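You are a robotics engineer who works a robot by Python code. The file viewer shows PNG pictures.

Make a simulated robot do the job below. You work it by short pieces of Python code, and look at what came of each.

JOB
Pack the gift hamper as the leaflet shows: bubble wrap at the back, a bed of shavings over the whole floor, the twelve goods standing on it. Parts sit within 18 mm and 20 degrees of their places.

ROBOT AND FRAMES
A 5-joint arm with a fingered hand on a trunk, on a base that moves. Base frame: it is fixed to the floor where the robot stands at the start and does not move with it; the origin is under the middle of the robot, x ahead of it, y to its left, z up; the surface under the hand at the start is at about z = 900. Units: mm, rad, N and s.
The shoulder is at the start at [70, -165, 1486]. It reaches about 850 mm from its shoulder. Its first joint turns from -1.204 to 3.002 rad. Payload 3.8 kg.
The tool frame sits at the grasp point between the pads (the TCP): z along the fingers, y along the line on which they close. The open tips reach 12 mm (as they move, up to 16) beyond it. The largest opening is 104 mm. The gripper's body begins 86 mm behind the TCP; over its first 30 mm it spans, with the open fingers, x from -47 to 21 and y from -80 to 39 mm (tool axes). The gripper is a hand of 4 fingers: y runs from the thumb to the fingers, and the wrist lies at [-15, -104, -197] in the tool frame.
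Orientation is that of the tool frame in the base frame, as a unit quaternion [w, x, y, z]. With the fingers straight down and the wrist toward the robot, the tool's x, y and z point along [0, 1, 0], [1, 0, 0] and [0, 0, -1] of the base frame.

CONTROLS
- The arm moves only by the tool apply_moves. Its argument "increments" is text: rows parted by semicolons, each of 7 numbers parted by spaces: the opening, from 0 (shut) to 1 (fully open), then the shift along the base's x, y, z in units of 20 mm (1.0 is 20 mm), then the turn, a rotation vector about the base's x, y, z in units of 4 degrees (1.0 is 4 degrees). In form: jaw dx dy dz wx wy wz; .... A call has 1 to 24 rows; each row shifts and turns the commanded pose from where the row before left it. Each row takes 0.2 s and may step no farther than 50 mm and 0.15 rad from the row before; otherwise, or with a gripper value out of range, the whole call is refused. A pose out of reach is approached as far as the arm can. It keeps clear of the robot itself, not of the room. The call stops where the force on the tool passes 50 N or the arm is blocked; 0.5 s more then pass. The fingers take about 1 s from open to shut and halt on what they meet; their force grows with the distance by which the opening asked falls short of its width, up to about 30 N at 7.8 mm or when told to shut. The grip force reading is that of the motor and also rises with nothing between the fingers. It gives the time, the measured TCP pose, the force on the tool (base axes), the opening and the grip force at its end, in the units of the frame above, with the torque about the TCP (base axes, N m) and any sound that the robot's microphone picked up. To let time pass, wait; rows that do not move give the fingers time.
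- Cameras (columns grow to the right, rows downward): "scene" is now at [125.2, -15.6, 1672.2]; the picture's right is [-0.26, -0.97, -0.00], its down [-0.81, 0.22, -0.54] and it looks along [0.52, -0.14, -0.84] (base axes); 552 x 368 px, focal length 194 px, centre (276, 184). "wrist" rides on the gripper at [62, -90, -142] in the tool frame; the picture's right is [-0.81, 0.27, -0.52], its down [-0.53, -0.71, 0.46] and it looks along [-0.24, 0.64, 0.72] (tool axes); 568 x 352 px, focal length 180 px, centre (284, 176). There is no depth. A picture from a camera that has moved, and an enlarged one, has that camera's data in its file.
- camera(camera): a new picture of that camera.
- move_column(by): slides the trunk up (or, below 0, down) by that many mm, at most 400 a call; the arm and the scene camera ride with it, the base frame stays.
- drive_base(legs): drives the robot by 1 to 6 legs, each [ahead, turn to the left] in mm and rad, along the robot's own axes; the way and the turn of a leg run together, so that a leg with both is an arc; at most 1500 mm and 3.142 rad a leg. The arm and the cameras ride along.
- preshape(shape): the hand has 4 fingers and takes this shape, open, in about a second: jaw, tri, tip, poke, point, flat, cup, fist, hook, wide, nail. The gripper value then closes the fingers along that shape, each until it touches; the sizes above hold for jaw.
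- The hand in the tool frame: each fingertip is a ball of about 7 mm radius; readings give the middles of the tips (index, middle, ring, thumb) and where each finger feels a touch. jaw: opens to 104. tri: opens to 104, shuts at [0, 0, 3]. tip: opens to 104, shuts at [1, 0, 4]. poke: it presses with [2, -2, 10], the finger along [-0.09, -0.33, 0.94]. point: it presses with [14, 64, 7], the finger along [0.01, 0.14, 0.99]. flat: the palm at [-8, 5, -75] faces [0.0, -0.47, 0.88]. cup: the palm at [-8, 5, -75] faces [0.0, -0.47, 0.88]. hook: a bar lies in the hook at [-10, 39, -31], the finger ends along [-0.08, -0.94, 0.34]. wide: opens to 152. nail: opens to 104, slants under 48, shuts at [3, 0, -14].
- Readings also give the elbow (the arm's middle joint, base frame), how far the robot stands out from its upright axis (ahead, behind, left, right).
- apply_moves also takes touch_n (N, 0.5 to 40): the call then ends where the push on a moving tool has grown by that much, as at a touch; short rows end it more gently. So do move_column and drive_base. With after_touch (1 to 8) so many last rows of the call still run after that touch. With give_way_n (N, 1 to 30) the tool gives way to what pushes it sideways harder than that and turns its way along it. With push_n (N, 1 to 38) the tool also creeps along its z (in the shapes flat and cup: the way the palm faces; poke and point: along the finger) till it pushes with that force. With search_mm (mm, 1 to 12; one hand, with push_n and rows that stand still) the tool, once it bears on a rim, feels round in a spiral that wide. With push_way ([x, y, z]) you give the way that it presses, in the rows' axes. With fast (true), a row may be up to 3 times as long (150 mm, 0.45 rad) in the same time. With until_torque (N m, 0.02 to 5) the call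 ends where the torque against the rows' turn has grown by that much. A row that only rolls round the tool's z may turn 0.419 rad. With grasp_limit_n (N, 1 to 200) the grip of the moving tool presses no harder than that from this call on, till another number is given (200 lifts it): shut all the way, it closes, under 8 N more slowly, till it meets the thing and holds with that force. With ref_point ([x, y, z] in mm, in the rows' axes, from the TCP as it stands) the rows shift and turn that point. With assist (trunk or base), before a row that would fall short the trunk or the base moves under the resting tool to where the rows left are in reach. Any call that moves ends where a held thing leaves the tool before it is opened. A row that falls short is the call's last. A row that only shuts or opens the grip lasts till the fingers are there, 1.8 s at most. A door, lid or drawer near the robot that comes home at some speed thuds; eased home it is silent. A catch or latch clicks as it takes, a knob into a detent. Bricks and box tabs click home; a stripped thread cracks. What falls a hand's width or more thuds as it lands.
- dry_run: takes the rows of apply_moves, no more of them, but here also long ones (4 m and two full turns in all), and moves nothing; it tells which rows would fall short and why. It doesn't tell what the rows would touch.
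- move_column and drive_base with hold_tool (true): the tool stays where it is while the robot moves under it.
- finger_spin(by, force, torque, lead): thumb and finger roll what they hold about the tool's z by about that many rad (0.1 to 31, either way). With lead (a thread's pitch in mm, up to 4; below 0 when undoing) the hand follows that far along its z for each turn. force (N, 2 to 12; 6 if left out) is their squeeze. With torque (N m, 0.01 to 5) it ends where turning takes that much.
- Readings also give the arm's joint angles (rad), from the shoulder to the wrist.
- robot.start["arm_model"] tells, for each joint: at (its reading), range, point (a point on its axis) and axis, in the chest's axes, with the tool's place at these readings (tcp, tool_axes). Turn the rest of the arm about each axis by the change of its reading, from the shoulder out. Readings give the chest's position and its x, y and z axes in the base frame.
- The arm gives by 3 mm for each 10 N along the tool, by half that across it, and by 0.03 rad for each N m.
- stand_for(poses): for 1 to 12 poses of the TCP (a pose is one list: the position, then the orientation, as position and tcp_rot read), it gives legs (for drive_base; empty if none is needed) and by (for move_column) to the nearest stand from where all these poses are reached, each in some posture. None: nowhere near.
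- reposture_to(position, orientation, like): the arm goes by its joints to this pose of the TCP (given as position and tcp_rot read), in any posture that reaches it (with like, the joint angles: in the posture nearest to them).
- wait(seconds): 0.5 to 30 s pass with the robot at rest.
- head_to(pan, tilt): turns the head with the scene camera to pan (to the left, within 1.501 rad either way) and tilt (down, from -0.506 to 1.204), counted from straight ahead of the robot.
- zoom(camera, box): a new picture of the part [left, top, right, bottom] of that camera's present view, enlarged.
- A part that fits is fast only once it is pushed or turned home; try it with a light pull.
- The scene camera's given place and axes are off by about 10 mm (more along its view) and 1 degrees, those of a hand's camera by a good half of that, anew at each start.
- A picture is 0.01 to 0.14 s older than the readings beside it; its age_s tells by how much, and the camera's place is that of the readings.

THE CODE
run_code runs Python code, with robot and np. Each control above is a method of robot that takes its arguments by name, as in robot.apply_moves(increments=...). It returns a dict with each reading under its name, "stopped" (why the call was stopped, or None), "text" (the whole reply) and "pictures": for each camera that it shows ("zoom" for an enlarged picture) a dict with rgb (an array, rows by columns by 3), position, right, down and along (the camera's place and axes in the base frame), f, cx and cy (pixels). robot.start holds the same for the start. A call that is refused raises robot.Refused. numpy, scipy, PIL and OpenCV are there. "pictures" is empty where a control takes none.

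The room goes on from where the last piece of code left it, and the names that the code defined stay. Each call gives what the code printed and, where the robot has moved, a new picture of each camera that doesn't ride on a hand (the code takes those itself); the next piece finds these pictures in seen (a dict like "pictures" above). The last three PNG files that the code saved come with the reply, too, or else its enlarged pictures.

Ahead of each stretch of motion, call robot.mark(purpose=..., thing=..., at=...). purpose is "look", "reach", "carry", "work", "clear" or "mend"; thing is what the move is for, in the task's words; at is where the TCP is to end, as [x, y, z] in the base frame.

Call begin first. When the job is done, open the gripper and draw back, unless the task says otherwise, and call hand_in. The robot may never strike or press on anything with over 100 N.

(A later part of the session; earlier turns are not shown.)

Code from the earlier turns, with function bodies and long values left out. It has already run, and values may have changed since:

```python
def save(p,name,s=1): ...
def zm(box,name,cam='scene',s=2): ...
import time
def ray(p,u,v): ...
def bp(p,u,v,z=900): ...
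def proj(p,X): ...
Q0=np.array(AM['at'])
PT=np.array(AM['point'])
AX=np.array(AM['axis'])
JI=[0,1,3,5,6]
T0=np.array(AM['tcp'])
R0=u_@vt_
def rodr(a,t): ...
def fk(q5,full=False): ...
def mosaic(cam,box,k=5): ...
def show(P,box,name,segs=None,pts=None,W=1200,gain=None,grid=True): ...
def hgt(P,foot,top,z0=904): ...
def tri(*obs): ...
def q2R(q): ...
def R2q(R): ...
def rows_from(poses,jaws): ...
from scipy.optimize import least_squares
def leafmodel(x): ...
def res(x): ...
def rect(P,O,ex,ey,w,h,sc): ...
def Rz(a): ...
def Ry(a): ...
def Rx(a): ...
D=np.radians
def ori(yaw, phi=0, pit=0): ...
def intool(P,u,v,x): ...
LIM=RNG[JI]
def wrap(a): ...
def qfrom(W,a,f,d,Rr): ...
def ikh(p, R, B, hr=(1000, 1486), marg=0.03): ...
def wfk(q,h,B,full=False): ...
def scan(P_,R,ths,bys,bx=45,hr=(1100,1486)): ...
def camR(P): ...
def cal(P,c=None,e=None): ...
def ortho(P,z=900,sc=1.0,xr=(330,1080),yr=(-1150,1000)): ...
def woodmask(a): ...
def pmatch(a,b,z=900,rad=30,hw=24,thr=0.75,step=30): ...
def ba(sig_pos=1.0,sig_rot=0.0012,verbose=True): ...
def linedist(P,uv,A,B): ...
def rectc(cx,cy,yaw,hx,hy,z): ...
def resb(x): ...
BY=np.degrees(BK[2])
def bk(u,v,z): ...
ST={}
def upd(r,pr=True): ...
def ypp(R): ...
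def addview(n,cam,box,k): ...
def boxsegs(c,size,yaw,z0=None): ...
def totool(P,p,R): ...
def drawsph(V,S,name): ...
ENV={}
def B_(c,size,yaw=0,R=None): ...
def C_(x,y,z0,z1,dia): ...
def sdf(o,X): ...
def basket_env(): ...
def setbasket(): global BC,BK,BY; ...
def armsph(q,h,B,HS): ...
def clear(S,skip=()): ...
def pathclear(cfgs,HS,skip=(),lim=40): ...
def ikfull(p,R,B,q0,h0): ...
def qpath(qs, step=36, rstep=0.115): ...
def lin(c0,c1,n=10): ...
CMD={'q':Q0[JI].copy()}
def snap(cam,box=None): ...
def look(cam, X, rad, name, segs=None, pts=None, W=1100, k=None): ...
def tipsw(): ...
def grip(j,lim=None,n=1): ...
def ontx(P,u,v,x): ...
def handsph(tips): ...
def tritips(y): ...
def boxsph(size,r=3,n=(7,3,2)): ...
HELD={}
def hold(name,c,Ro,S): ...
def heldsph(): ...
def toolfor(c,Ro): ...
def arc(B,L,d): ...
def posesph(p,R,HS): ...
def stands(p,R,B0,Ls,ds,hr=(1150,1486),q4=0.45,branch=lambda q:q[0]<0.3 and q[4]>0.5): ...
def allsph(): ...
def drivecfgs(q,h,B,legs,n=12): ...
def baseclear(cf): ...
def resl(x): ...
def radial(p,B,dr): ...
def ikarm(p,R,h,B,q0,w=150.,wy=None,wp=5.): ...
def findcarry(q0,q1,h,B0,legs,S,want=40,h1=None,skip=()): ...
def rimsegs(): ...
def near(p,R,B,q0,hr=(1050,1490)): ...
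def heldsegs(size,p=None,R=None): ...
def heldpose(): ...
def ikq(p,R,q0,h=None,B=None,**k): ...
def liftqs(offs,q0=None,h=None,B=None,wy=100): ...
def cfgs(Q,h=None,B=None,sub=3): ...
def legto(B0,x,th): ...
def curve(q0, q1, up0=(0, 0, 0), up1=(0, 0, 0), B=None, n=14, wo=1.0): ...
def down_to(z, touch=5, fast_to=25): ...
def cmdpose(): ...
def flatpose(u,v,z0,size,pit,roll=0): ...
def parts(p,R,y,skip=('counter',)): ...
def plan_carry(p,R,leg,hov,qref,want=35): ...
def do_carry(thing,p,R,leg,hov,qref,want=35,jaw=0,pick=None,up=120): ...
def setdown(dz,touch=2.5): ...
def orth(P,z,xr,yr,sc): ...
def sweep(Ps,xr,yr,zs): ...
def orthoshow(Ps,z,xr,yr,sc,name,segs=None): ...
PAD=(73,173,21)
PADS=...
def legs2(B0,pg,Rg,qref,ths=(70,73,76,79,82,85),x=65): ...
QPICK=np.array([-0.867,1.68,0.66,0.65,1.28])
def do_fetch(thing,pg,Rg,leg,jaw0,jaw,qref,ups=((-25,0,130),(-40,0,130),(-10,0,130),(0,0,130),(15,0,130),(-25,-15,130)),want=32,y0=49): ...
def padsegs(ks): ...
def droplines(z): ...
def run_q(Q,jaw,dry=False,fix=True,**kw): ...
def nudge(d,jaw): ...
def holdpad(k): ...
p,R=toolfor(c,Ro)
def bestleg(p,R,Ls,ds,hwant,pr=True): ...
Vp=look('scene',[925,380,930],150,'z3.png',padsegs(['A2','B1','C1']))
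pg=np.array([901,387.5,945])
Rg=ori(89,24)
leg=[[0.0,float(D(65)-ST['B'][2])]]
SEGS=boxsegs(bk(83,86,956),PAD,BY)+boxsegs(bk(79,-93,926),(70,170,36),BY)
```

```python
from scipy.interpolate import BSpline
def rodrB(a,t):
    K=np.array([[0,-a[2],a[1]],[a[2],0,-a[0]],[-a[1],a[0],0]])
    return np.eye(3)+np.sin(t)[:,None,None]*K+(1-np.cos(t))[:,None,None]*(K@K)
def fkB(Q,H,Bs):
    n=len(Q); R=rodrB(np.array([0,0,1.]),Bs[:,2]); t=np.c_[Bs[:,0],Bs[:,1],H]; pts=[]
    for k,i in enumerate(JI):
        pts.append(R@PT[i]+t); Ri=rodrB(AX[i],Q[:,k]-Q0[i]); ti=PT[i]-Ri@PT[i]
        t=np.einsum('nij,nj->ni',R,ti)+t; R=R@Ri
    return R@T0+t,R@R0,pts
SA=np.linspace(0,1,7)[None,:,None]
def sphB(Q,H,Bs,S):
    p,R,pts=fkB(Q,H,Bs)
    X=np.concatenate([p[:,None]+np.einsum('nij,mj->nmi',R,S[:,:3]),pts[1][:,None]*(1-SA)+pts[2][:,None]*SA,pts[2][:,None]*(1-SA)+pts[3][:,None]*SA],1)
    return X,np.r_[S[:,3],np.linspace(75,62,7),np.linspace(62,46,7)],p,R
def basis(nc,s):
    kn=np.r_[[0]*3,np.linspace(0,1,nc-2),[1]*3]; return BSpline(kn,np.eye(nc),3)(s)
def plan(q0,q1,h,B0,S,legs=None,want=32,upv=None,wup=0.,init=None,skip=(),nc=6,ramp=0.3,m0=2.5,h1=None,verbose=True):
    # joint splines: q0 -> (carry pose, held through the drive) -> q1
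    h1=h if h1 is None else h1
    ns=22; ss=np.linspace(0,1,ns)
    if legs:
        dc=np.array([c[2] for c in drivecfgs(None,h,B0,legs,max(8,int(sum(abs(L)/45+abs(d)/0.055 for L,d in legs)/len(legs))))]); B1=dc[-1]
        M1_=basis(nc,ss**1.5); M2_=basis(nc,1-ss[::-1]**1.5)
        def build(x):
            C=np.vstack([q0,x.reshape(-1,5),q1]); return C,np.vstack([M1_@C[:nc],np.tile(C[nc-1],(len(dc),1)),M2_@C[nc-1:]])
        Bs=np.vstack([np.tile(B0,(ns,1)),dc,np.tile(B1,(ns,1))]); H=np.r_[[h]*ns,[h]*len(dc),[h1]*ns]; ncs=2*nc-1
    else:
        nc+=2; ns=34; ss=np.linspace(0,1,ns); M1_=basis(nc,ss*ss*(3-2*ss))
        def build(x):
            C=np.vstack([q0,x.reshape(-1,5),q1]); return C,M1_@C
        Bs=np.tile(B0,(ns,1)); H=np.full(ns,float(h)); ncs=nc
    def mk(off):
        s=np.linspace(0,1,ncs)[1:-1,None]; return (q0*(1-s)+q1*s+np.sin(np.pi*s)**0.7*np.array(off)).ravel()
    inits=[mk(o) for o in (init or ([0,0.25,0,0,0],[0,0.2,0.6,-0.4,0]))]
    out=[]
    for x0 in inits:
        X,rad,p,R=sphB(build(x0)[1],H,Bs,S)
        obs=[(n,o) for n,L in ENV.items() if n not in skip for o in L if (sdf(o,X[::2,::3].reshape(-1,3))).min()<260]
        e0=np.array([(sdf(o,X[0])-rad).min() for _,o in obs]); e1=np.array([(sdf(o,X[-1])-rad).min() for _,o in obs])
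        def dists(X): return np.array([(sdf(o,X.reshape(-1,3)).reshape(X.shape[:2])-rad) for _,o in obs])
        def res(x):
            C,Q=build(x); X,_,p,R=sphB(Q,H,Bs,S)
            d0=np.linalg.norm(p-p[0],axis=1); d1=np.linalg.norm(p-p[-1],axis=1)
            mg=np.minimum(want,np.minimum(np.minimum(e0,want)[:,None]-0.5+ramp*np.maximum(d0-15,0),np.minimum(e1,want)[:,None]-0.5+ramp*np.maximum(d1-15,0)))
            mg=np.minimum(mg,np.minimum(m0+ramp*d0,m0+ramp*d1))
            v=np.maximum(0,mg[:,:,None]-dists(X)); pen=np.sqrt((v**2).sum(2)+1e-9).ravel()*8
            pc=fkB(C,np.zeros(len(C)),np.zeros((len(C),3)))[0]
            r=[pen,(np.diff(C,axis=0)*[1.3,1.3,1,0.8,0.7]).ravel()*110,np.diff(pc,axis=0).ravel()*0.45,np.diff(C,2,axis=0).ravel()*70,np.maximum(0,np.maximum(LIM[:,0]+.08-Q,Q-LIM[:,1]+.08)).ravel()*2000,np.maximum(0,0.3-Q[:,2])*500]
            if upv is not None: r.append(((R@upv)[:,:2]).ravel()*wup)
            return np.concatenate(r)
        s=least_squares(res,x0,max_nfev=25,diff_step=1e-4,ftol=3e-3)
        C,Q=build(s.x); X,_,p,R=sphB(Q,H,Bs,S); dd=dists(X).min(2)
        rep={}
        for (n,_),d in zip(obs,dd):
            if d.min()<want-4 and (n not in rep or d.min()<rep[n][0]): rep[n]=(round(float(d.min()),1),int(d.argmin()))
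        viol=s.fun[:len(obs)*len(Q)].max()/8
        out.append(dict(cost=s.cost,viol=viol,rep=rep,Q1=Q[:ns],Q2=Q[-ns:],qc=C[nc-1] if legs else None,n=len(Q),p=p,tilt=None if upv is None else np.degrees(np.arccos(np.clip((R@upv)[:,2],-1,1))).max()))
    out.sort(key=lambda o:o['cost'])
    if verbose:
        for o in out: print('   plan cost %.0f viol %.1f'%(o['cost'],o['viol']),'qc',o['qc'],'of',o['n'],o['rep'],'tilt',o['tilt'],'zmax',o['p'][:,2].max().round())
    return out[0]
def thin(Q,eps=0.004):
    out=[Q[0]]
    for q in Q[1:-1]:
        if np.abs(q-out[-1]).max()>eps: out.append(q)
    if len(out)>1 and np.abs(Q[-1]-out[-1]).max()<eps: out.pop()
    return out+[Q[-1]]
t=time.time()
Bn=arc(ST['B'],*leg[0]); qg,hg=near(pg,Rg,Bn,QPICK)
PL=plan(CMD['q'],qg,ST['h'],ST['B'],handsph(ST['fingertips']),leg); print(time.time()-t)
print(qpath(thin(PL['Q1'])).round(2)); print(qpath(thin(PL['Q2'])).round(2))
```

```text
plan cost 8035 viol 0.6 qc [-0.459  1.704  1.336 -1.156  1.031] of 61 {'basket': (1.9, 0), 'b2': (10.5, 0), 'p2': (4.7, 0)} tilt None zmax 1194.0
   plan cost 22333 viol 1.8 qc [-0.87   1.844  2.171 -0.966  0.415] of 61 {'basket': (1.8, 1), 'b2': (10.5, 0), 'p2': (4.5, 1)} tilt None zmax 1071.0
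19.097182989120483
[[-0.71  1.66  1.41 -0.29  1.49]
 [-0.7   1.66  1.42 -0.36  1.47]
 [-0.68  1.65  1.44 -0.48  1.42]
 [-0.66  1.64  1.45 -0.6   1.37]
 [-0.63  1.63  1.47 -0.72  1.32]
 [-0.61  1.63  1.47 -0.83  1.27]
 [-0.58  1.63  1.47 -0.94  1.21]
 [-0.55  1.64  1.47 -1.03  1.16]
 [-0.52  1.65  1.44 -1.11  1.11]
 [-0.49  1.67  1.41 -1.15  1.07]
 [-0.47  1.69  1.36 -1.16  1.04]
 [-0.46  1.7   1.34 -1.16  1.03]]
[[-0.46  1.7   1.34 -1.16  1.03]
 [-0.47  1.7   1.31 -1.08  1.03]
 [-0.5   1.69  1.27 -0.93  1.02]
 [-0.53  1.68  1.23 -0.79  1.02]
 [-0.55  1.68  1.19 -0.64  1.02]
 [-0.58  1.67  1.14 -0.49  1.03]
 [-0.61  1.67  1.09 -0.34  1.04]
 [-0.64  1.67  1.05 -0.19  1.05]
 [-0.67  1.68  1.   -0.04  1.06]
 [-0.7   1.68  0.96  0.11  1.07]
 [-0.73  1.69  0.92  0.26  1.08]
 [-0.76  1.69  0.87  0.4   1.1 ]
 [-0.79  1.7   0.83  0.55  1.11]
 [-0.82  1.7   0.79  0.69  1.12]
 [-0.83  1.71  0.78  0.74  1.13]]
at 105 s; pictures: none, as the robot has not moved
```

```python
t=time.time()
UPT=ori(0,24,6).T@[0,0,1.]
PL=plan(CMD['q'],qg,ST['h'],ST['B'],handsph(ST['fingertips']),leg,upv=UPT,wup=40,init=([0,0.5,0,0,0],[0,0.15,0.5,-0.1,0],[0,0.1,-0.3,0.7,0]),want=28); print(time.time()-t)
print(qpath(thin(PL['Q1'])).round(2)); print(qpath(thin(PL['Q2'])).round(2)); print(PL['p'][::4].round())
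```

```text
plan cost 2782 viol 0.7 qc [-0.744  1.755  0.794  0.95   1.163] of 61 {'basket': (1.2, 3), 'b2': (10.5, 0), 'p2': (4.7, 0)} tilt 8.740149705360446 zmax 1051.0
   plan cost 8262 viol 2.5 qc [-0.711  1.87   1.073  0.598  1.303] of 61 {'basket': (1.9, 0), 'b2': (10.5, 0), 'p2': (4.7, 1)} tilt 17.794243853311503 zmax 1061.0
   plan cost 17184 viol 4.1 qc [-0.625  1.696  1.677 -0.058  1.22 ] of 61 {'basket': (1.9, 0), 'b2': (10.5, 0), 'p2': (3.4, 2)} tilt 22.951882762628845 zmax 1066.0
26.949907064437866
[[-0.71  1.66  1.41 -0.29  1.49]
 [-0.72  1.67  1.37 -0.21  1.47]
 [-0.74  1.69  1.28 -0.05  1.44]
 [-0.75  1.7   1.2   0.11  1.4 ]
 [-0.76  1.72  1.12  0.27  1.36]
 [-0.76  1.73  1.05  0.42  1.31]
 [-0.76  1.74  0.97  0.58  1.27]
 [-0.75  1.75  0.9   0.74  1.22]
 [-0.75  1.75  0.82  0.89  1.18]
 [-0.74  1.75  0.79  0.95  1.16]]
[[-0.74  1.75  0.79  0.95  1.16]
 [-0.75  1.75  0.77  0.95  1.14]
 [-0.78  1.73  0.75  0.88  1.13]
 [-0.81  1.71  0.77  0.78  1.13]
 [-0.83  1.71  0.78  0.74  1.13]]
[[ 655. -207.  974.]
 [ 655. -217.  975.]
 [ 653. -226.  983.]
 [ 650. -231.  997.]
 [ 644. -233. 1013.]
 [ 630. -234. 1040.]
 [ 686. -166. 1051.]
 [ 787.  -10. 1051.]
 [ 850.  165. 1051.]
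 [ 871.  350. 1051.]
 [ 870.  436. 1050.]
 [ 881.  420. 1045.]
 [ 888.  411. 1038.]
 [ 892.  404. 1030.]
 [ 897.  395. 1020.]
 [ 901.  387. 1011.]]
at 105 s; pictures: none, as the robot has not moved
```

```python
INITS=([0,0.1,-0.3,0.7,0],[0,0.3,0.2,0.2,0],[0,0.5,0,0,0])
def do_fetch(thing,pg,Rg,leg,jaw0,jaw,qref,PL=None,want=28,inits=INITS):
    S=handsph(ST['fingertips']); h=ST['h']; Bn=arc(ST['B'],*leg[0]); qg,hg=near(pg,Rg,Bn,qref)
    if PL is None: PL=plan(CMD['q'],qg,h,ST['B'],S,leg,upv=UPT,wup=40,init=inits,want=want)
    assert PL['viol']<5 and baseclear(drivecfgs(qg,h,ST['B'],leg))>15
    r=run_q(qpath(thin(PL['Q1'])),jaw0); assert not r['stopped']
    Vb=look('scene',bk(30,0,930),230,'z3.png',rimsegs()+SEGS)
    robot.mark(purpose='reach',thing=thing,at=pg.round().tolist())
    r=upd(robot.drive_base(legs=leg)); assert not r['stopped']
    q2,hg=near(pg,Rg,ST['B'],qg); Q=PL['Q2']+np.linspace(0,1,len(PL['Q2']))[:,None]*(q2-qg); Q=qpath(thin(Q))
    print(q2,hg,pathclear(cfgs(Q),S,lim=20),pathclear(lin((q2,ST['h'],ST['B']),(q2,hg,ST['B'])),handsph(tritips(8+51*jaw)),lim=15))
    r=run_q(Q,jaw); print('off',(ST['p']-pg).round(1),r['fingertips'])
    return Vb
Vk=do_fetch('shavings',pg,Rg,leg,0.78,0.8,QPICK,PL)
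Va=look('wrist',[890,370,945],110,'z1.png',padsegs(['B1','C1'])+droplines(948.5),tipsw()); print(tipsw())
```

```text
t 106.9 stop None p [ 623.  -233.9 1050.3] ypp [43.4 17.5  6.7] F [0.1, -0.4, 0.7] gap 79.6 0.0 B [ 62.2 349.5  12.2] h 1297.7 q [-0.744  1.758  0.798  0.949  1.166] fkerr [-0.6 -1.8 -0.8]
   > joints allow a turn about the tool's z of: [0.0, 0.0]
t 109.8 stop None p [ 865.7  443.7 1051. ] ypp [96.2 17.5  6.6] F [0.2, 0.3, 0.1] gap 79.6 0.0 B [ 63.3 348.3  65.2] h 1298.3 q [-0.745  1.758  0.796  0.948  1.166] fkerr [-0.8 -1.4 -0.7]
[-0.826  1.7    0.787  0.73   1.121] 1236.341894772629 {} {'B1': (-4.3, 'sph31', '10/10'), 'C1': (-3.0, 'sph31', '10/10'), 'A2': (3.7, 'sph0', '10/10'), 'B2': (7.2, 'sph30', '10/10'), 'C2': (7.9, 'sph30', '10/10')}
t 111.2 stop None p [ 900.8  387.6 1005.4] ypp [88.7 23.9  0. ] F [-0.3, -0.2, 0.2] gap 81.3 0.1 B [ 63.2 348.7  65.1] h 1298.3 q [-0.827  1.702  0.784  0.73   1.126] fkerr [-0.9  0.3 -2.9]
   > joints allow a turn about the tool's z of: [0.0, 0.0]
off [-0.2  0.1 60.4] [[9.3, 48.4, 4.0], [-9.2, 47.5, 3.6], [-25.4, -7.3, -55.8], [0.5, -50.0, 3.4]]
[array([895.002, 436.147, 998.006]), array([ 911.729,  434.867, 1005.867]), array([ 901.25 ,  380.249, 1066.701]), array([ 900.602,  337.594, 1002.057])]
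at 111 s; pictures: scene, z3.png, z1.png
```

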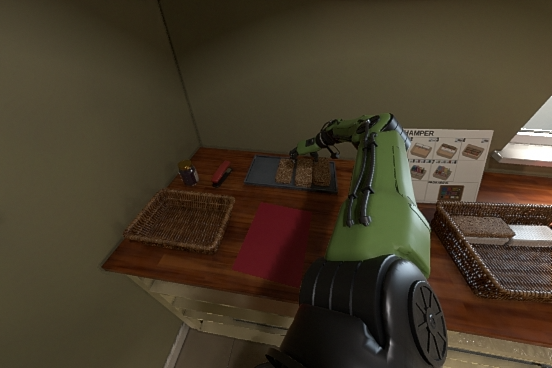

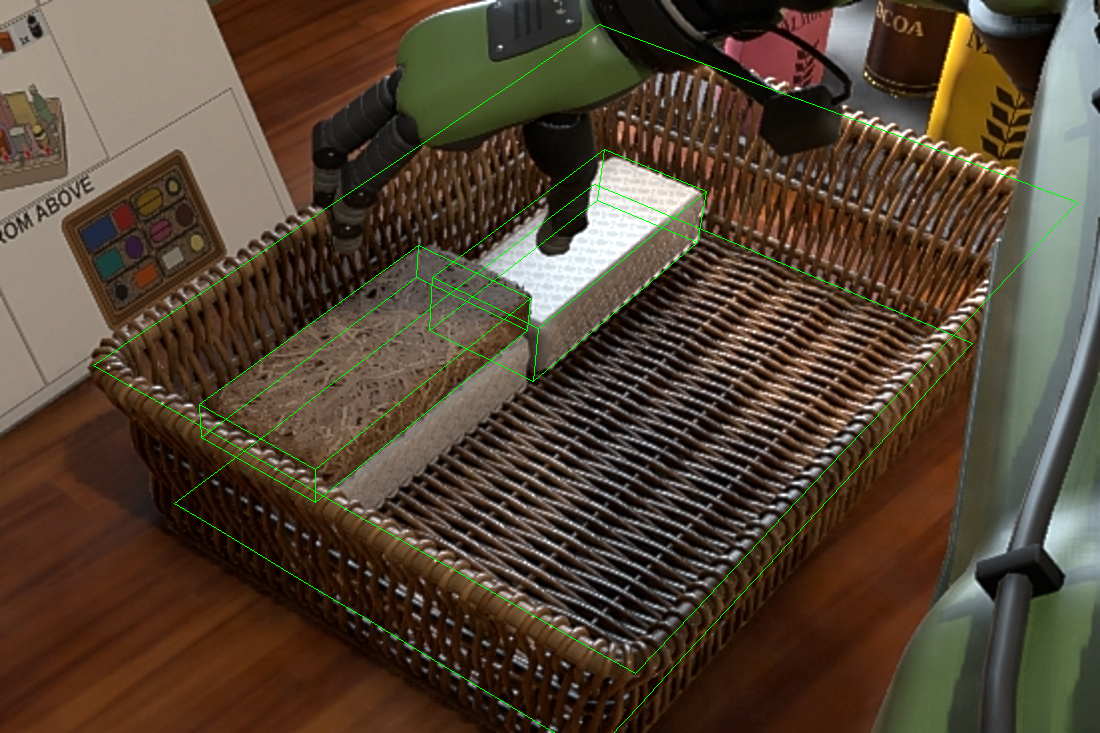

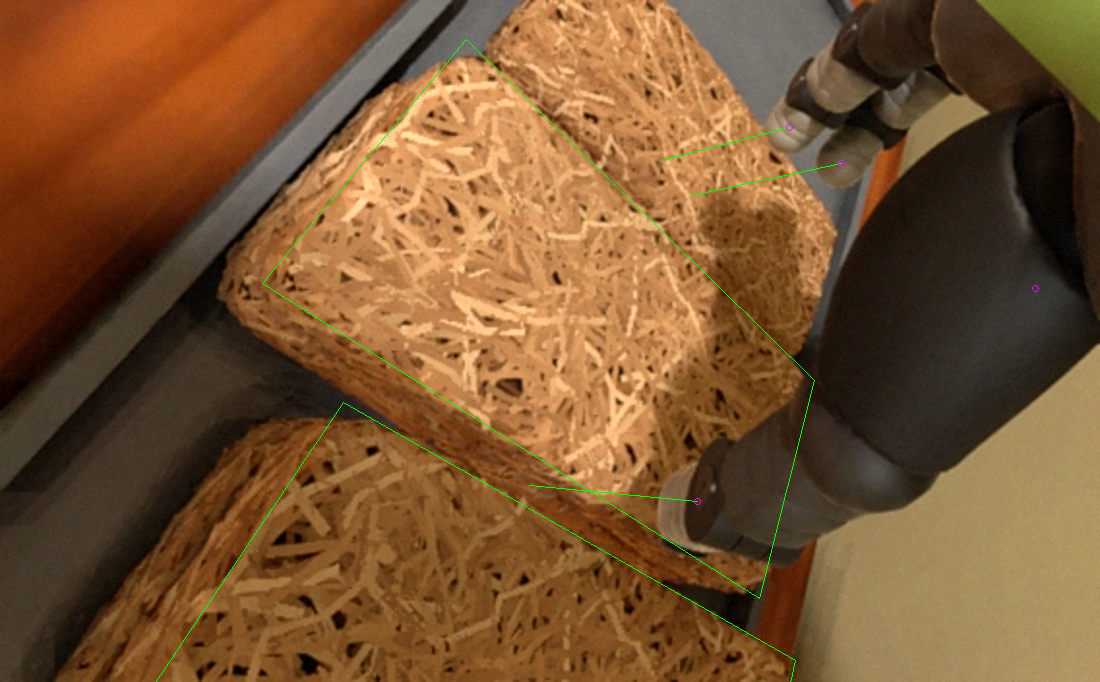

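```python
r=upd(robot.move_column(by=float(951-ST['p'][2]),touch_n=2)); print(tipsw(),r['fingertips'])
if r['stopped']: CMD['q']=ST['q'].copy()
Va=look('wrist',[890,370,945],100,'z1.png',padsegs(['B1','C1']),tipsw())
```

```text
t 114.8 stop the force on the tool changed by as much as was asked; the commanded pose is now the measured one p [901.4 388.8 961. ] ypp [88.7 23.8 -0.1] F [0.7, -0.2, 1.9] gap 84.3 0.1 B [ 61.8 348.9  65.1] h 1248.9 q [-0.831  1.707  0.778  0.737  1.133] fkerr [0.7 1.3 0.4]
   > touch: [-, -, -, [3.4, -57.4, 9.9]]
   > stopped: the force on the tool changed by as much as was asked; the commanded pose is now the measured one
[array([895.608, 437.335, 953.524]), array([912.35 , 436.063, 961.354]), array([ 901.968,  381.567, 1022.314]), array([902.138, 338.968, 959.051])] [[9.3, 48.4, 4.0], [-9.2, 47.5, 3.6], [-25.4, -7.3, -55.8], [-0.9, -49.8, 2.6]]
at 115 s; pictures: scene, z1.png
```

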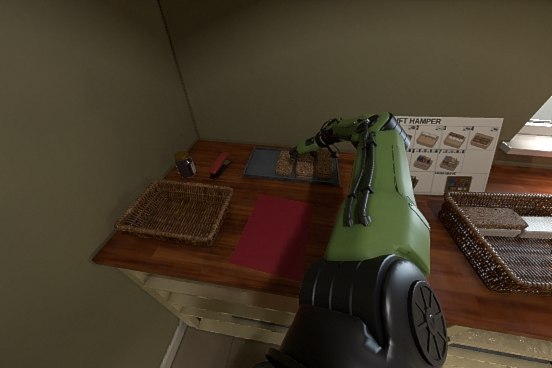

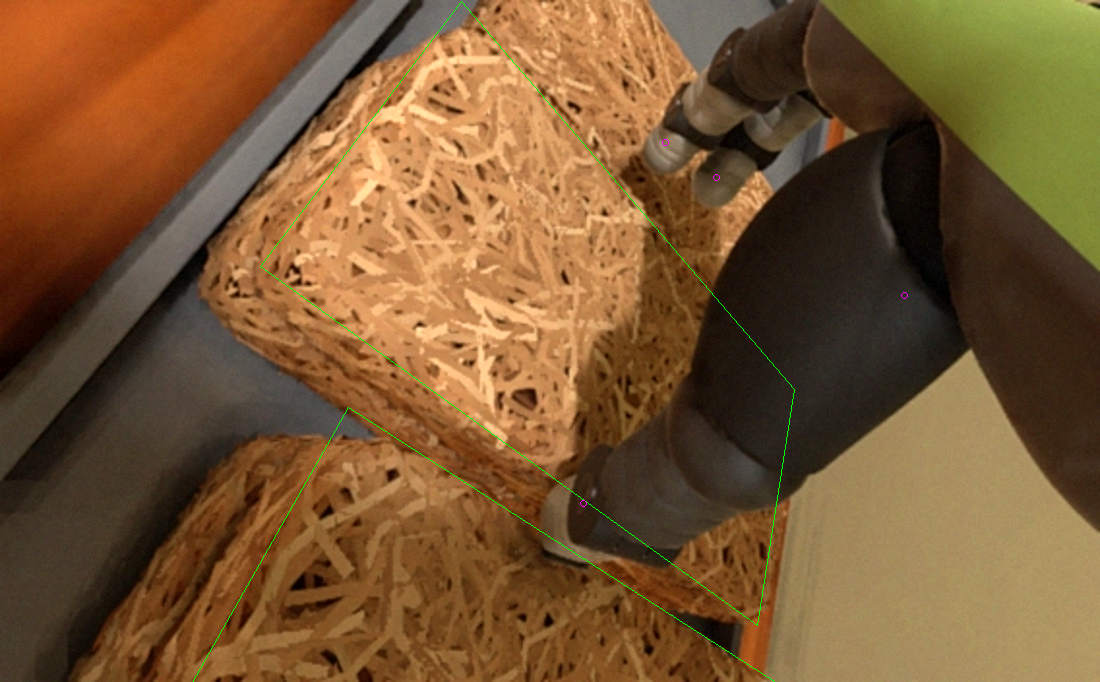

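```python
robot.mark(purpose='work',thing='shavings',at=[901,408,957])
L_=liftqs([[0,4,1],[0,8,-1],[0,8,-4.5],[0,14,-4.5],[0,21,-4.5]])
r=run_q(L_,0.8,fix=False); print(tipsw(),r['fingertips'])
Va=look('wrist',[890,380,945],100,'z1.png',padsegs(['B1','C1']),tipsw())
```

```text
wp [0 4 1] 0.0 0.0 -0.0
   wp [ 0  8 -1] 0.0 0.3 -0.4
   wp [ 0.  8. -4.] 0.1 0.6 -0.9
   wp [ 0. 14. -4.] 0.1 0.8 -1.2
   wp [ 0. 21. -4.] 0.1 1.1 -1.6
t 116.2 stop None p [901.5 409.  957.2] ypp [87.2 25.1 -0.7] F [0.2, -1.0, 3.3] gap 83.5 0.0 B [ 62.2 349.7  65.1] h 1249.9 q [-0.838  1.735  0.855  0.621  1.166] fkerr [-0.5 -0.6 -0.3]
   > touch: [-, -, -, [1.3, -50.9, 8.4]]
   > joints allow a turn about the tool's z of: [0.0, 0.0]
[array([897.37 , 457.608, 949.121]), array([913.888, 455.908, 957.336]), array([ 900.491,  402.396, 1018.58 ]), array([901.885, 356.693, 956.375])] [[9.3, 48.4, 4.0], [-9.2, 47.5, 3.6], [-25.4, -7.3, -55.8], [-2.3, -52.2, 2.6]]
at 116 s; pictures: scene, z1.png
```

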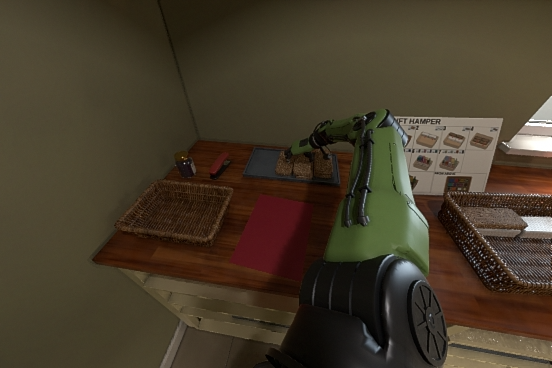

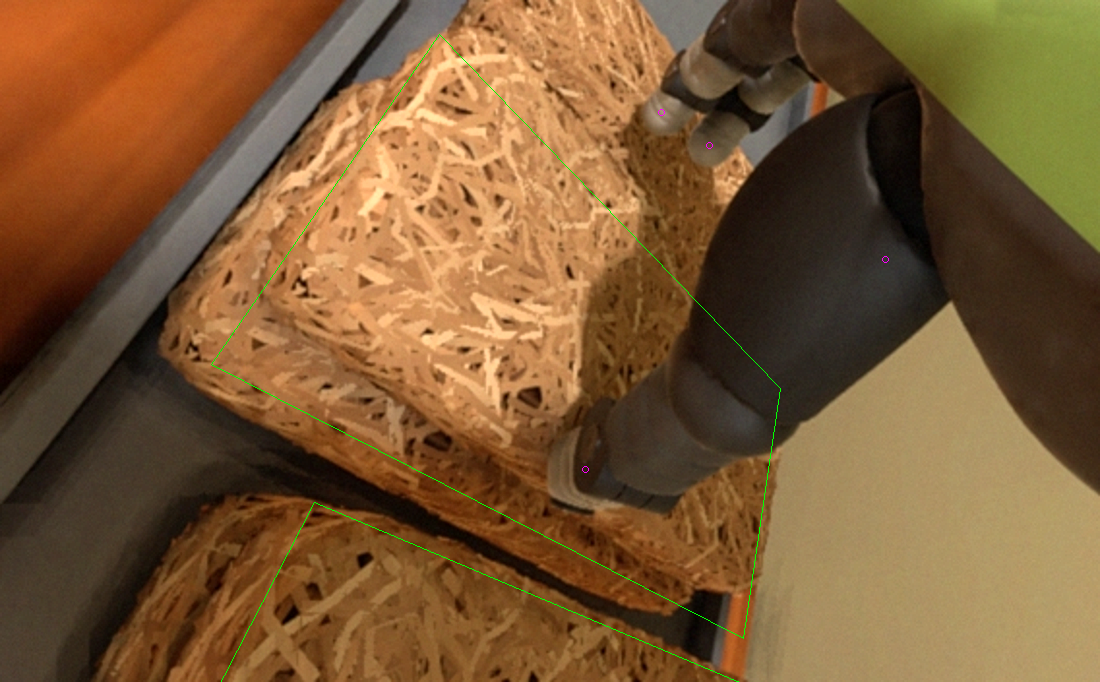

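```python
pg=np.array([902,396,963.]); qg,e1,e2=ikq(pg,ori(88.5,24),CMD['q']); print(e1,e2)
L_=liftqs([[0,0,6]])+[qg]
robot.mark(purpose='reach',thing='shavings',at=[902,396,944])
r=run_q(L_,0.8); print(tipsw())
Va=look('wrist',[890,380,945],110,'z1.png',padsegs(['C1'])+droplines(948.5),tipsw())
PADS['B1']=([912,394,938],-0.9)
orthoshow([Va],948,(800,1040),(280,480),4,'z2.png',padsegs(['B1','C1']))
```

```text
0.0 (np.float64(0.2), np.float64(-0.1))
   wp [0 0 6] 0.1 0.6 0.8
t 117.1 stop None p [901.1 396.9 961.5] ypp [88.3 24.7  0.3] F [0.3, 0.4, 0.3] gap 84.3 0.1 B [ 62.4 348.3  65.1] h 1253.6 q [-0.822  1.707  0.815  0.684  1.131] fkerr [-0.6  1.7 -0.6]
   > joints allow a turn about the tool's z of: [0.0, 0.0]
[array([895.671, 445.499, 954.174]), array([912.278, 444.105, 962.267]), array([ 900.643,  389.362, 1022.779]), array([901.112, 347.392, 958.526])]
at 117 s; pictures: scene, z1.png, z2.png
```

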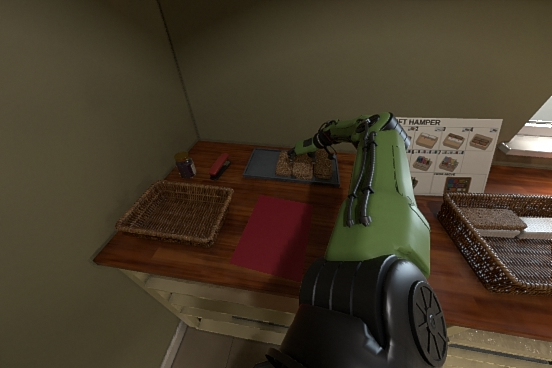

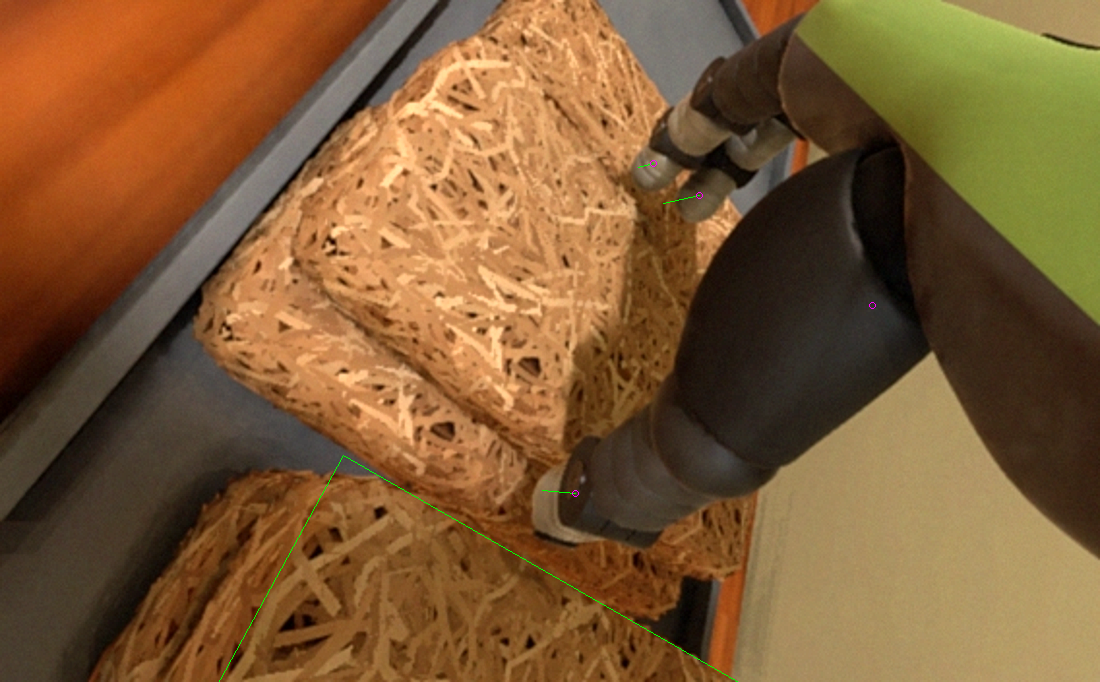

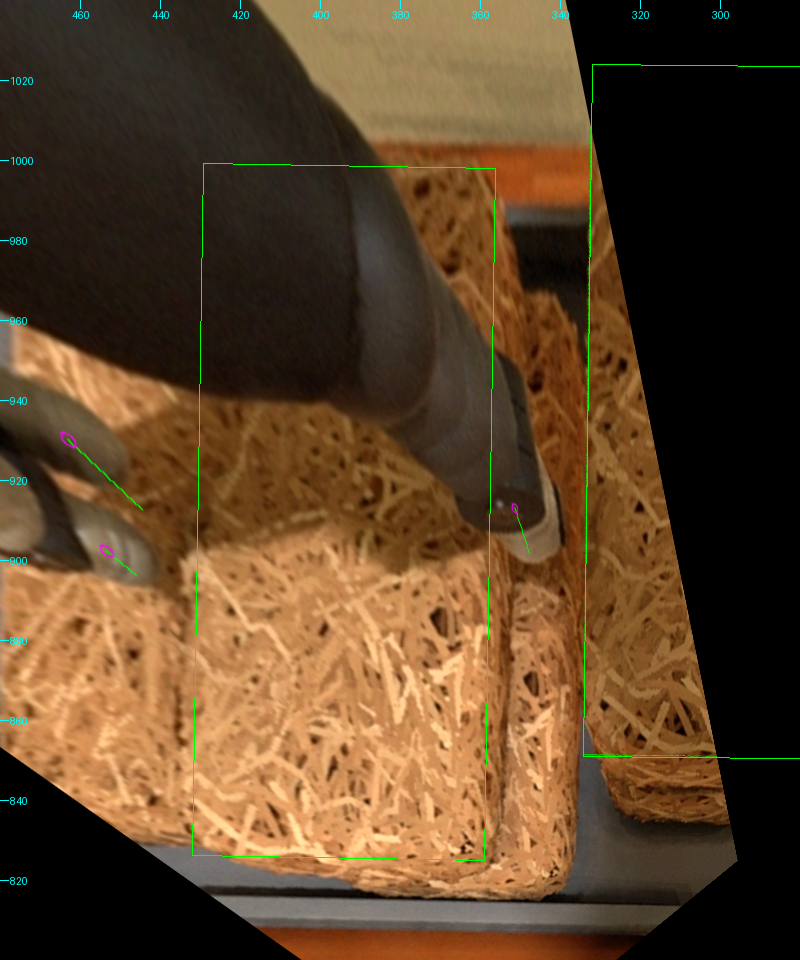

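```python
PADS['B1']=([912,396,938.5],-0.9)
r=upd(robot.move_column(by=float(944.5-ST['p'][2]),touch_n=3))
assert not r['stopped'] and 'touch' not in r
r=grip(0,10,2); holdpad('B1')
Va=look('wrist',ST['p'],110,'z1.png',heldsegs(PAD),tipsw())
c,Ro=flatpose(82,-93,946,PAD,14); p,R=toolfor(c,Ro); print(parts(p,R,49))
leg,qp=bestleg(p,R,range(-360,1,30),range(-60,-11,4),1290)
```

```text
t 118.7 stop None p [902.8 395.3 944.1] ypp [88.3 24.6  0.1] F [0.2, -0.1, 0.5] gap 84.1 0.0 B [ 61.5 348.4  65.1] h 1237.2 q [-0.822  1.71   0.812  0.689  1.133] fkerr [ 1.7 -0.7 -3.3]
t 120.0 stop None p [902.7 395.2 943.8] ypp [88.3 24.6  0.1] F [-0.9, 0.3, -0.6] gap 69.6 9.7 B [ 61.7 348.4  65.1] h 1237.2 q [-0.822  1.709  0.812  0.689  1.133] fkerr [ 1.5 -0.4 -3.2]
   > mean force: [0.04, -0.01, -0.13]
   > touch: [[8.5, 34.9, 3.8], [-9.2, 35.6, 2.2], -, [0.3, -39.1, 2.6]]
   > joints allow a turn about the tool's z of: [0.0, 0.0]
   tips [[8.8, 39.9, 3.8], [-9.1, 40.0, 2.7], [-24.7, -6.3, -59.9], [-0.1, -44.1, 2.7]]
[-6.228 -2.086  8.675]
{'fing': ('basket', 1.9), 'thumb': ('b1', 7.7), 'body': ('basket', 58.9), 'cam': ('basket', 88.3), 'held': ('b1', 2.1)}
5.02 -270 -24 [-99. 134.] [-0.89  1.53  0.61  0.16  1.77] 1271 0.012
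5.15 -300 -20 [-109.  104.] [-0.87  1.46  0.63  0.09  1.75] 1298 0.014
5.48 -330 -20 [-126.   79.] [-0.96  1.54  0.68  0.04  1.87] 1288 0.013
5.52 -300 -24 [-117.  110.] [-0.96  1.6   0.65  0.11  1.87] 1263 0.013
5.6 -270 -28 [-106.  140.] [-0.96  1.66  0.62  0.18  1.88] 1235 0.013
at 120 s; pictures: scene, z1.png
```

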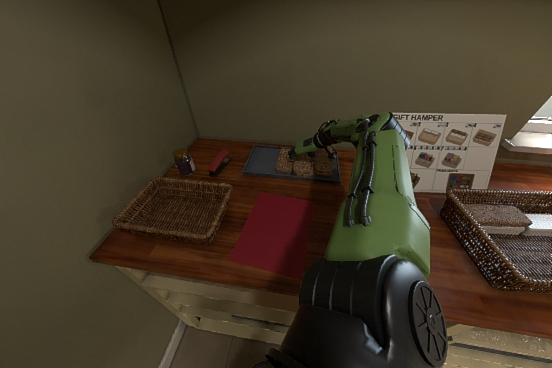

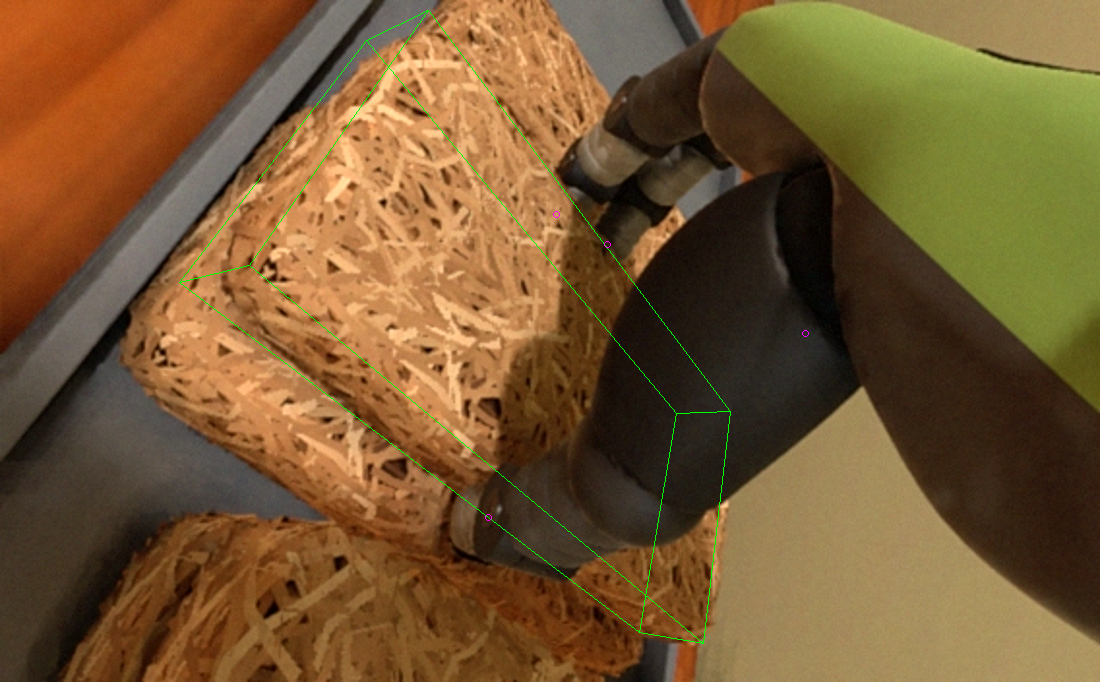

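```python
def do_carry(thing,p,R,leg,hov,qref,want=30,inits=([0,0.35,0,0,0],[0,0.2,0.5,-0.2,0],[0,0.1,-0.3,0.7,0]),wup=30):
    Bp=arc(ST['B'],*leg[0]); qp,hp=near(p,R,Bp,qref); h=min(max(hp+hov,ST['h']+30),1485); S=allsph()
    PL=plan(CMD['q'],qp,h,ST['B'],S,leg,upv=HELD['R'][:,2],wup=wup,init=inits,want=want)
    assert PL['viol']<5 and baseclear(drivecfgs(qp,h,ST['B'],leg))>15
    robot.mark(purpose='carry',thing=thing,at=p.round().tolist())
    r=upd(robot.move_column(by=float(h-ST['h']))); assert not r['stopped'] and r['finger_gap']>20
    r=run_q(qpath(thin(PL['Q1'])),0); assert not r['stopped'] and r['finger_gap']>20
    r=upd(robot.drive_base(legs=leg)); assert not r['stopped'] and r['finger_gap']>20
    q2,hp=near(p,R,ST['B'],qp); Q=PL['Q2']+np.linspace(0,1,len(PL['Q2']))[:,None]*(q2-qp); Q=qpath(thin(Q))
    c3=pathclear(cfgs(Q),S,lim=25); print(q2,hp,c3)
    assert min([v[0] for v in c3.values()]+[99])>4
    r=run_q(Q,0); heldpose(); print('target',p,'off',(ST['p']-p).round(1))
    return q2
qp=do_carry('shavings',p,R,leg,45,qp)
Va=look('wrist',ST['p'],150,'z1.png',heldsegs(PAD)+rimsegs()+SEGS,tipsw()); Vb=look('scene',ST['p'],170,'z2.png',heldsegs(PAD)+rimsegs()+SEGS,tipsw())
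Vp=look('scene',[925,380,930],150,'z3.png',padsegs(['A2','B2','C1']))
```

```text
plan cost 4502 viol 0.4 qc [-0.786  1.935  0.464  0.91   1.37 ] of 58 {'basket': (14.3, 54)} tilt 14.014629077952309 zmax 1207.0
   plan cost 9302 viol 1.1 qc [-1.066  2.03   0.425  1.24   2.048] of 58 {'basket': (14.7, 54)} tilt 31.04234635541813 zmax 1132.0
   plan cost 15917 viol 1.1 qc [-0.769  1.93   1.476 -0.231  1.59 ] of 58 {'basket': (14.8, 56)} tilt 37.80898376630983 zmax 1087.0
t 121.5 stop None p [ 902.5  395.6 1022. ] ypp [88.3 24.4  0.1] F [0.7, 0.1, -0.1] gap 69.2 9.6 B [ 62.7 349.5  65.1] h 1313.8 q [-0.824  1.709  0.81   0.695  1.133] fkerr [ 1.1 -0.5 -1.1]
   > touch: [[8.9, 34.3, 4.3], [-8.7, 35.1, 4.1], -, [0.2, -38.4, 3.1]]
t 123.2 stop None p [ 963.6  430.4 1200.6] ypp [81.  30.9  4.6] F [-0.3, -0.6, -1.1] gap 69.2 10.4 B [ 62.3 349.4  65.1] h 1313.8 q [-0.784  1.93   0.475  0.894  1.363] fkerr [ 0.2 -0.  -1.1]
   > touch: [[10.2, 34.9, 3.9], [-8.6, 34.5, 3.6], -, [-0.8, -38.7, 2.3]]
   > joints allow a turn about the tool's z of: [0.0, 0.0]
t 125.7 stop None p [ 758.7 -159.6 1201.2] ypp [57.1 30.8  4.5] F [-0.4, 0.4, -0.7] gap 69.1 10.6 B [-97.7 136.   41. ] h 1313.5 q [-0.784  1.93   0.476  0.895  1.361] fkerr [ 1.  -2.1  0.2]
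   > touch: [[9.5, 34.8, 4.2], [-8.7, 34.9, 4.2], -, [0.1, -39.3, 2.8]]
[-0.885  1.525  0.606  0.16   1.767] 1271.2545331053927 {'basket': (12.0, 'sph69', '28/33')}
t 128.5 stop None p [ 668.6 -391.4 1010. ] ypp [-1.7 24.1 15.4] F [-0.8, 0.4, -0.9] gap 69.1 10.0 B [-98.3 134.5  41. ] h 1313.8 q [-0.881  1.522  0.62   0.143  1.759] fkerr [ 1.2 -0.8 -0.5]
   > touch: [[8.8, 34.7, 4.0], [-8.7, 35.4, 5.0], -, [0.0, -39.2, 3.0]]
   > joints allow a turn about the tool's z of: [0.0, 0.0]
   held at u,v,z [  78.8  -93.7 1004.4] yaw,pitch,roll [  0.2 -13.9  -0.3] lowest 985.7
target [ 668.13  -390.812  970.663] off [ 0.5 -0.6 39.3]
at 129 s; pictures: scene, z1.png, z2.png, z3.png
```

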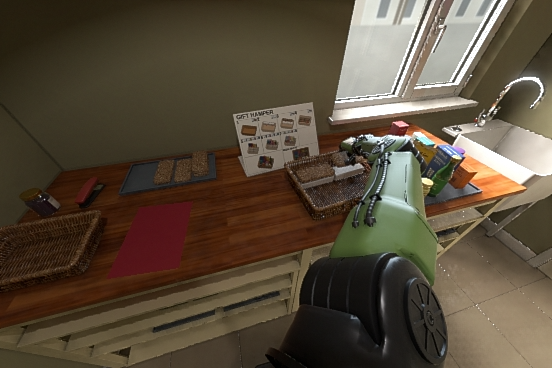

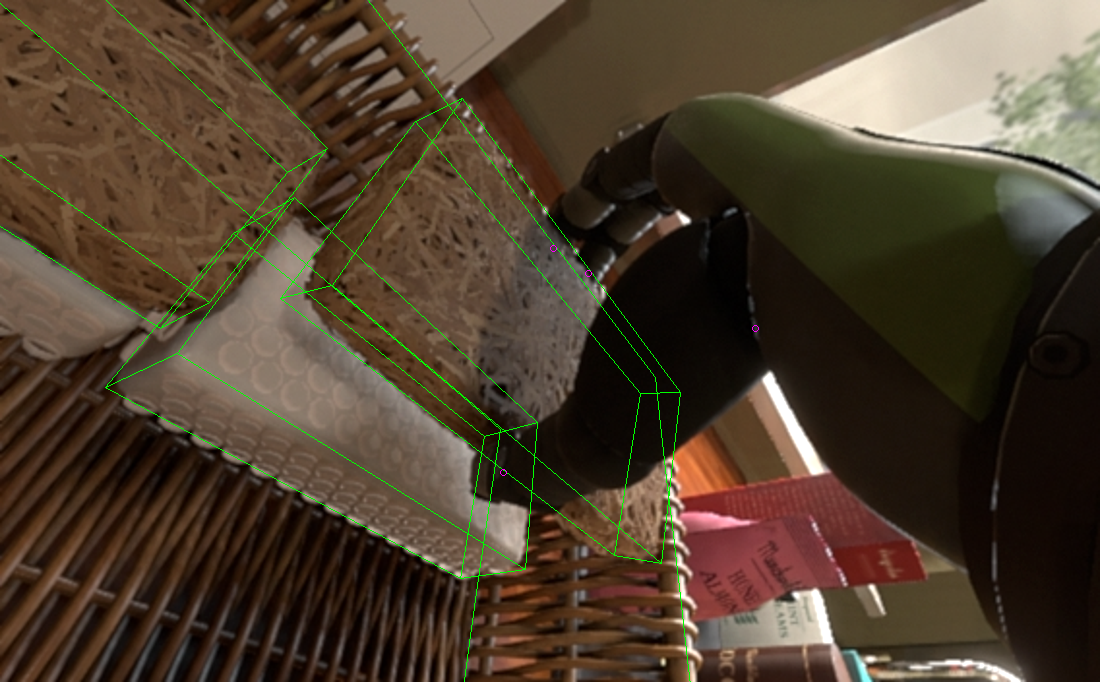

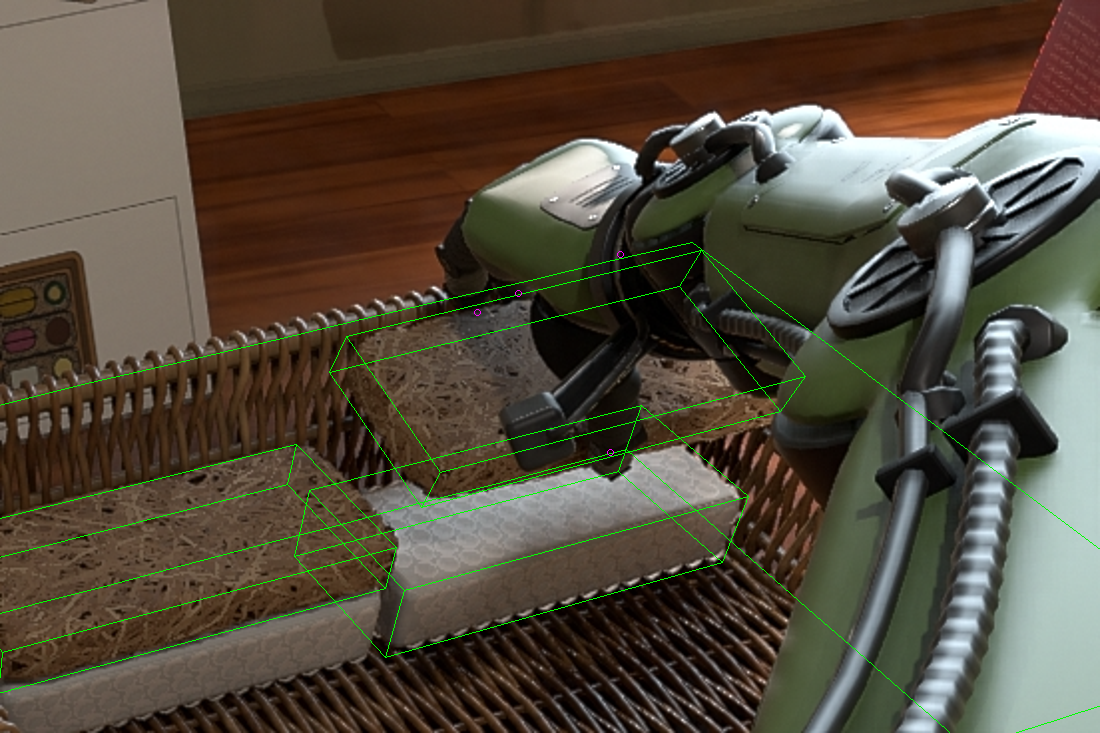

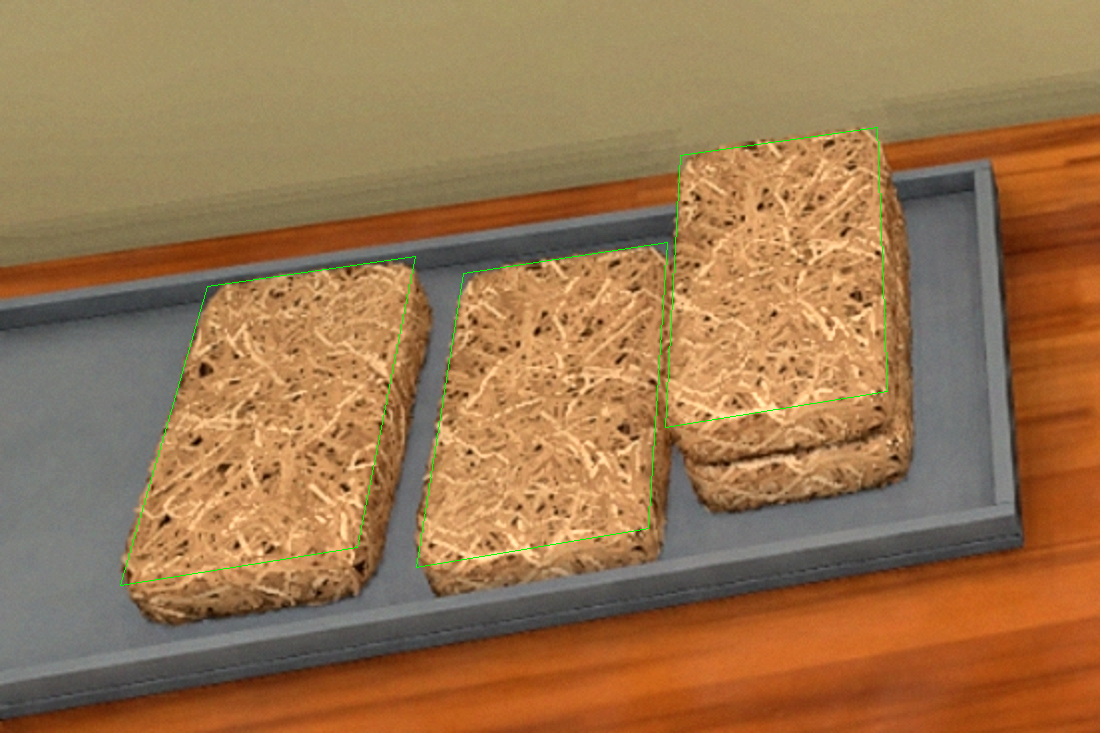

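```python
r=setdown(-41)
if ST['p'][2]<p[2]+6:
    robot.mark(purpose='clear',thing='shavings',at=(ST['p']+[0,0,100]).round().tolist())
    r=grip(0.78); HELD.clear()
SEGS=boxsegs(bk(83,85,956),PAD,BY)+boxsegs(bk(82,-94,956),PAD,BY)
Va=look('wrist',ST['p'],150,'z1.png',SEGS+rimsegs(),tipsw()); Vb=look('scene',ST['p'],170,'z2.png',SEGS+rimsegs(),tipsw())
```

```text
t 131.5 stop the force on the tool changed by as much as was asked; the commanded pose is now the measured one p [ 668.2 -390.8  974.4] ypp [-1.7 24.2 15.3] F [0.1, -0.1, 0.3] gap 69.1 10.2 B [-97.9 134.3  41. ] h 1276.3 q [-0.89   1.527  0.616  0.148  1.768] fkerr [ 0.1  0.5 -0.1]
   > touch: [[8.5, 34.5, 4.6], [-9.6, 35.2, 3.6], -, [0.0, -39.4, 2.8]]
   > stopped: the force on the tool changed by as much as was asked; the commanded pose is now the measured one
   held at u,v,z [ 78.4 -93.  968.8] yaw,pitch,roll [  0.2 -13.8  -0.3] lowest 950.0
t 132.8 stop None p [ 668.  -390.9  974.1] ypp [-1.7 24.1 15.5] F [-0.3, -1.2, -0.6] gap 80.9 0.1 B [-97.9 134.3  41. ] h 1276.3 q [-0.885  1.525  0.616  0.148  1.763] fkerr [-0.2  0.3 -0.3]
   > mean force: [-0.07, 0.0, 0.35]
   > joints allow a turn about the tool's z of: [0.0, 0.0]
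   tips [[9.3, 46.9, 4.5], [-9.2, 47.9, 4.1], [-25.2, -7.2, -57.8], [-0.7, -49.2, 2.9]]
at 133 s; pictures: scene, z1.png, z2.png
```

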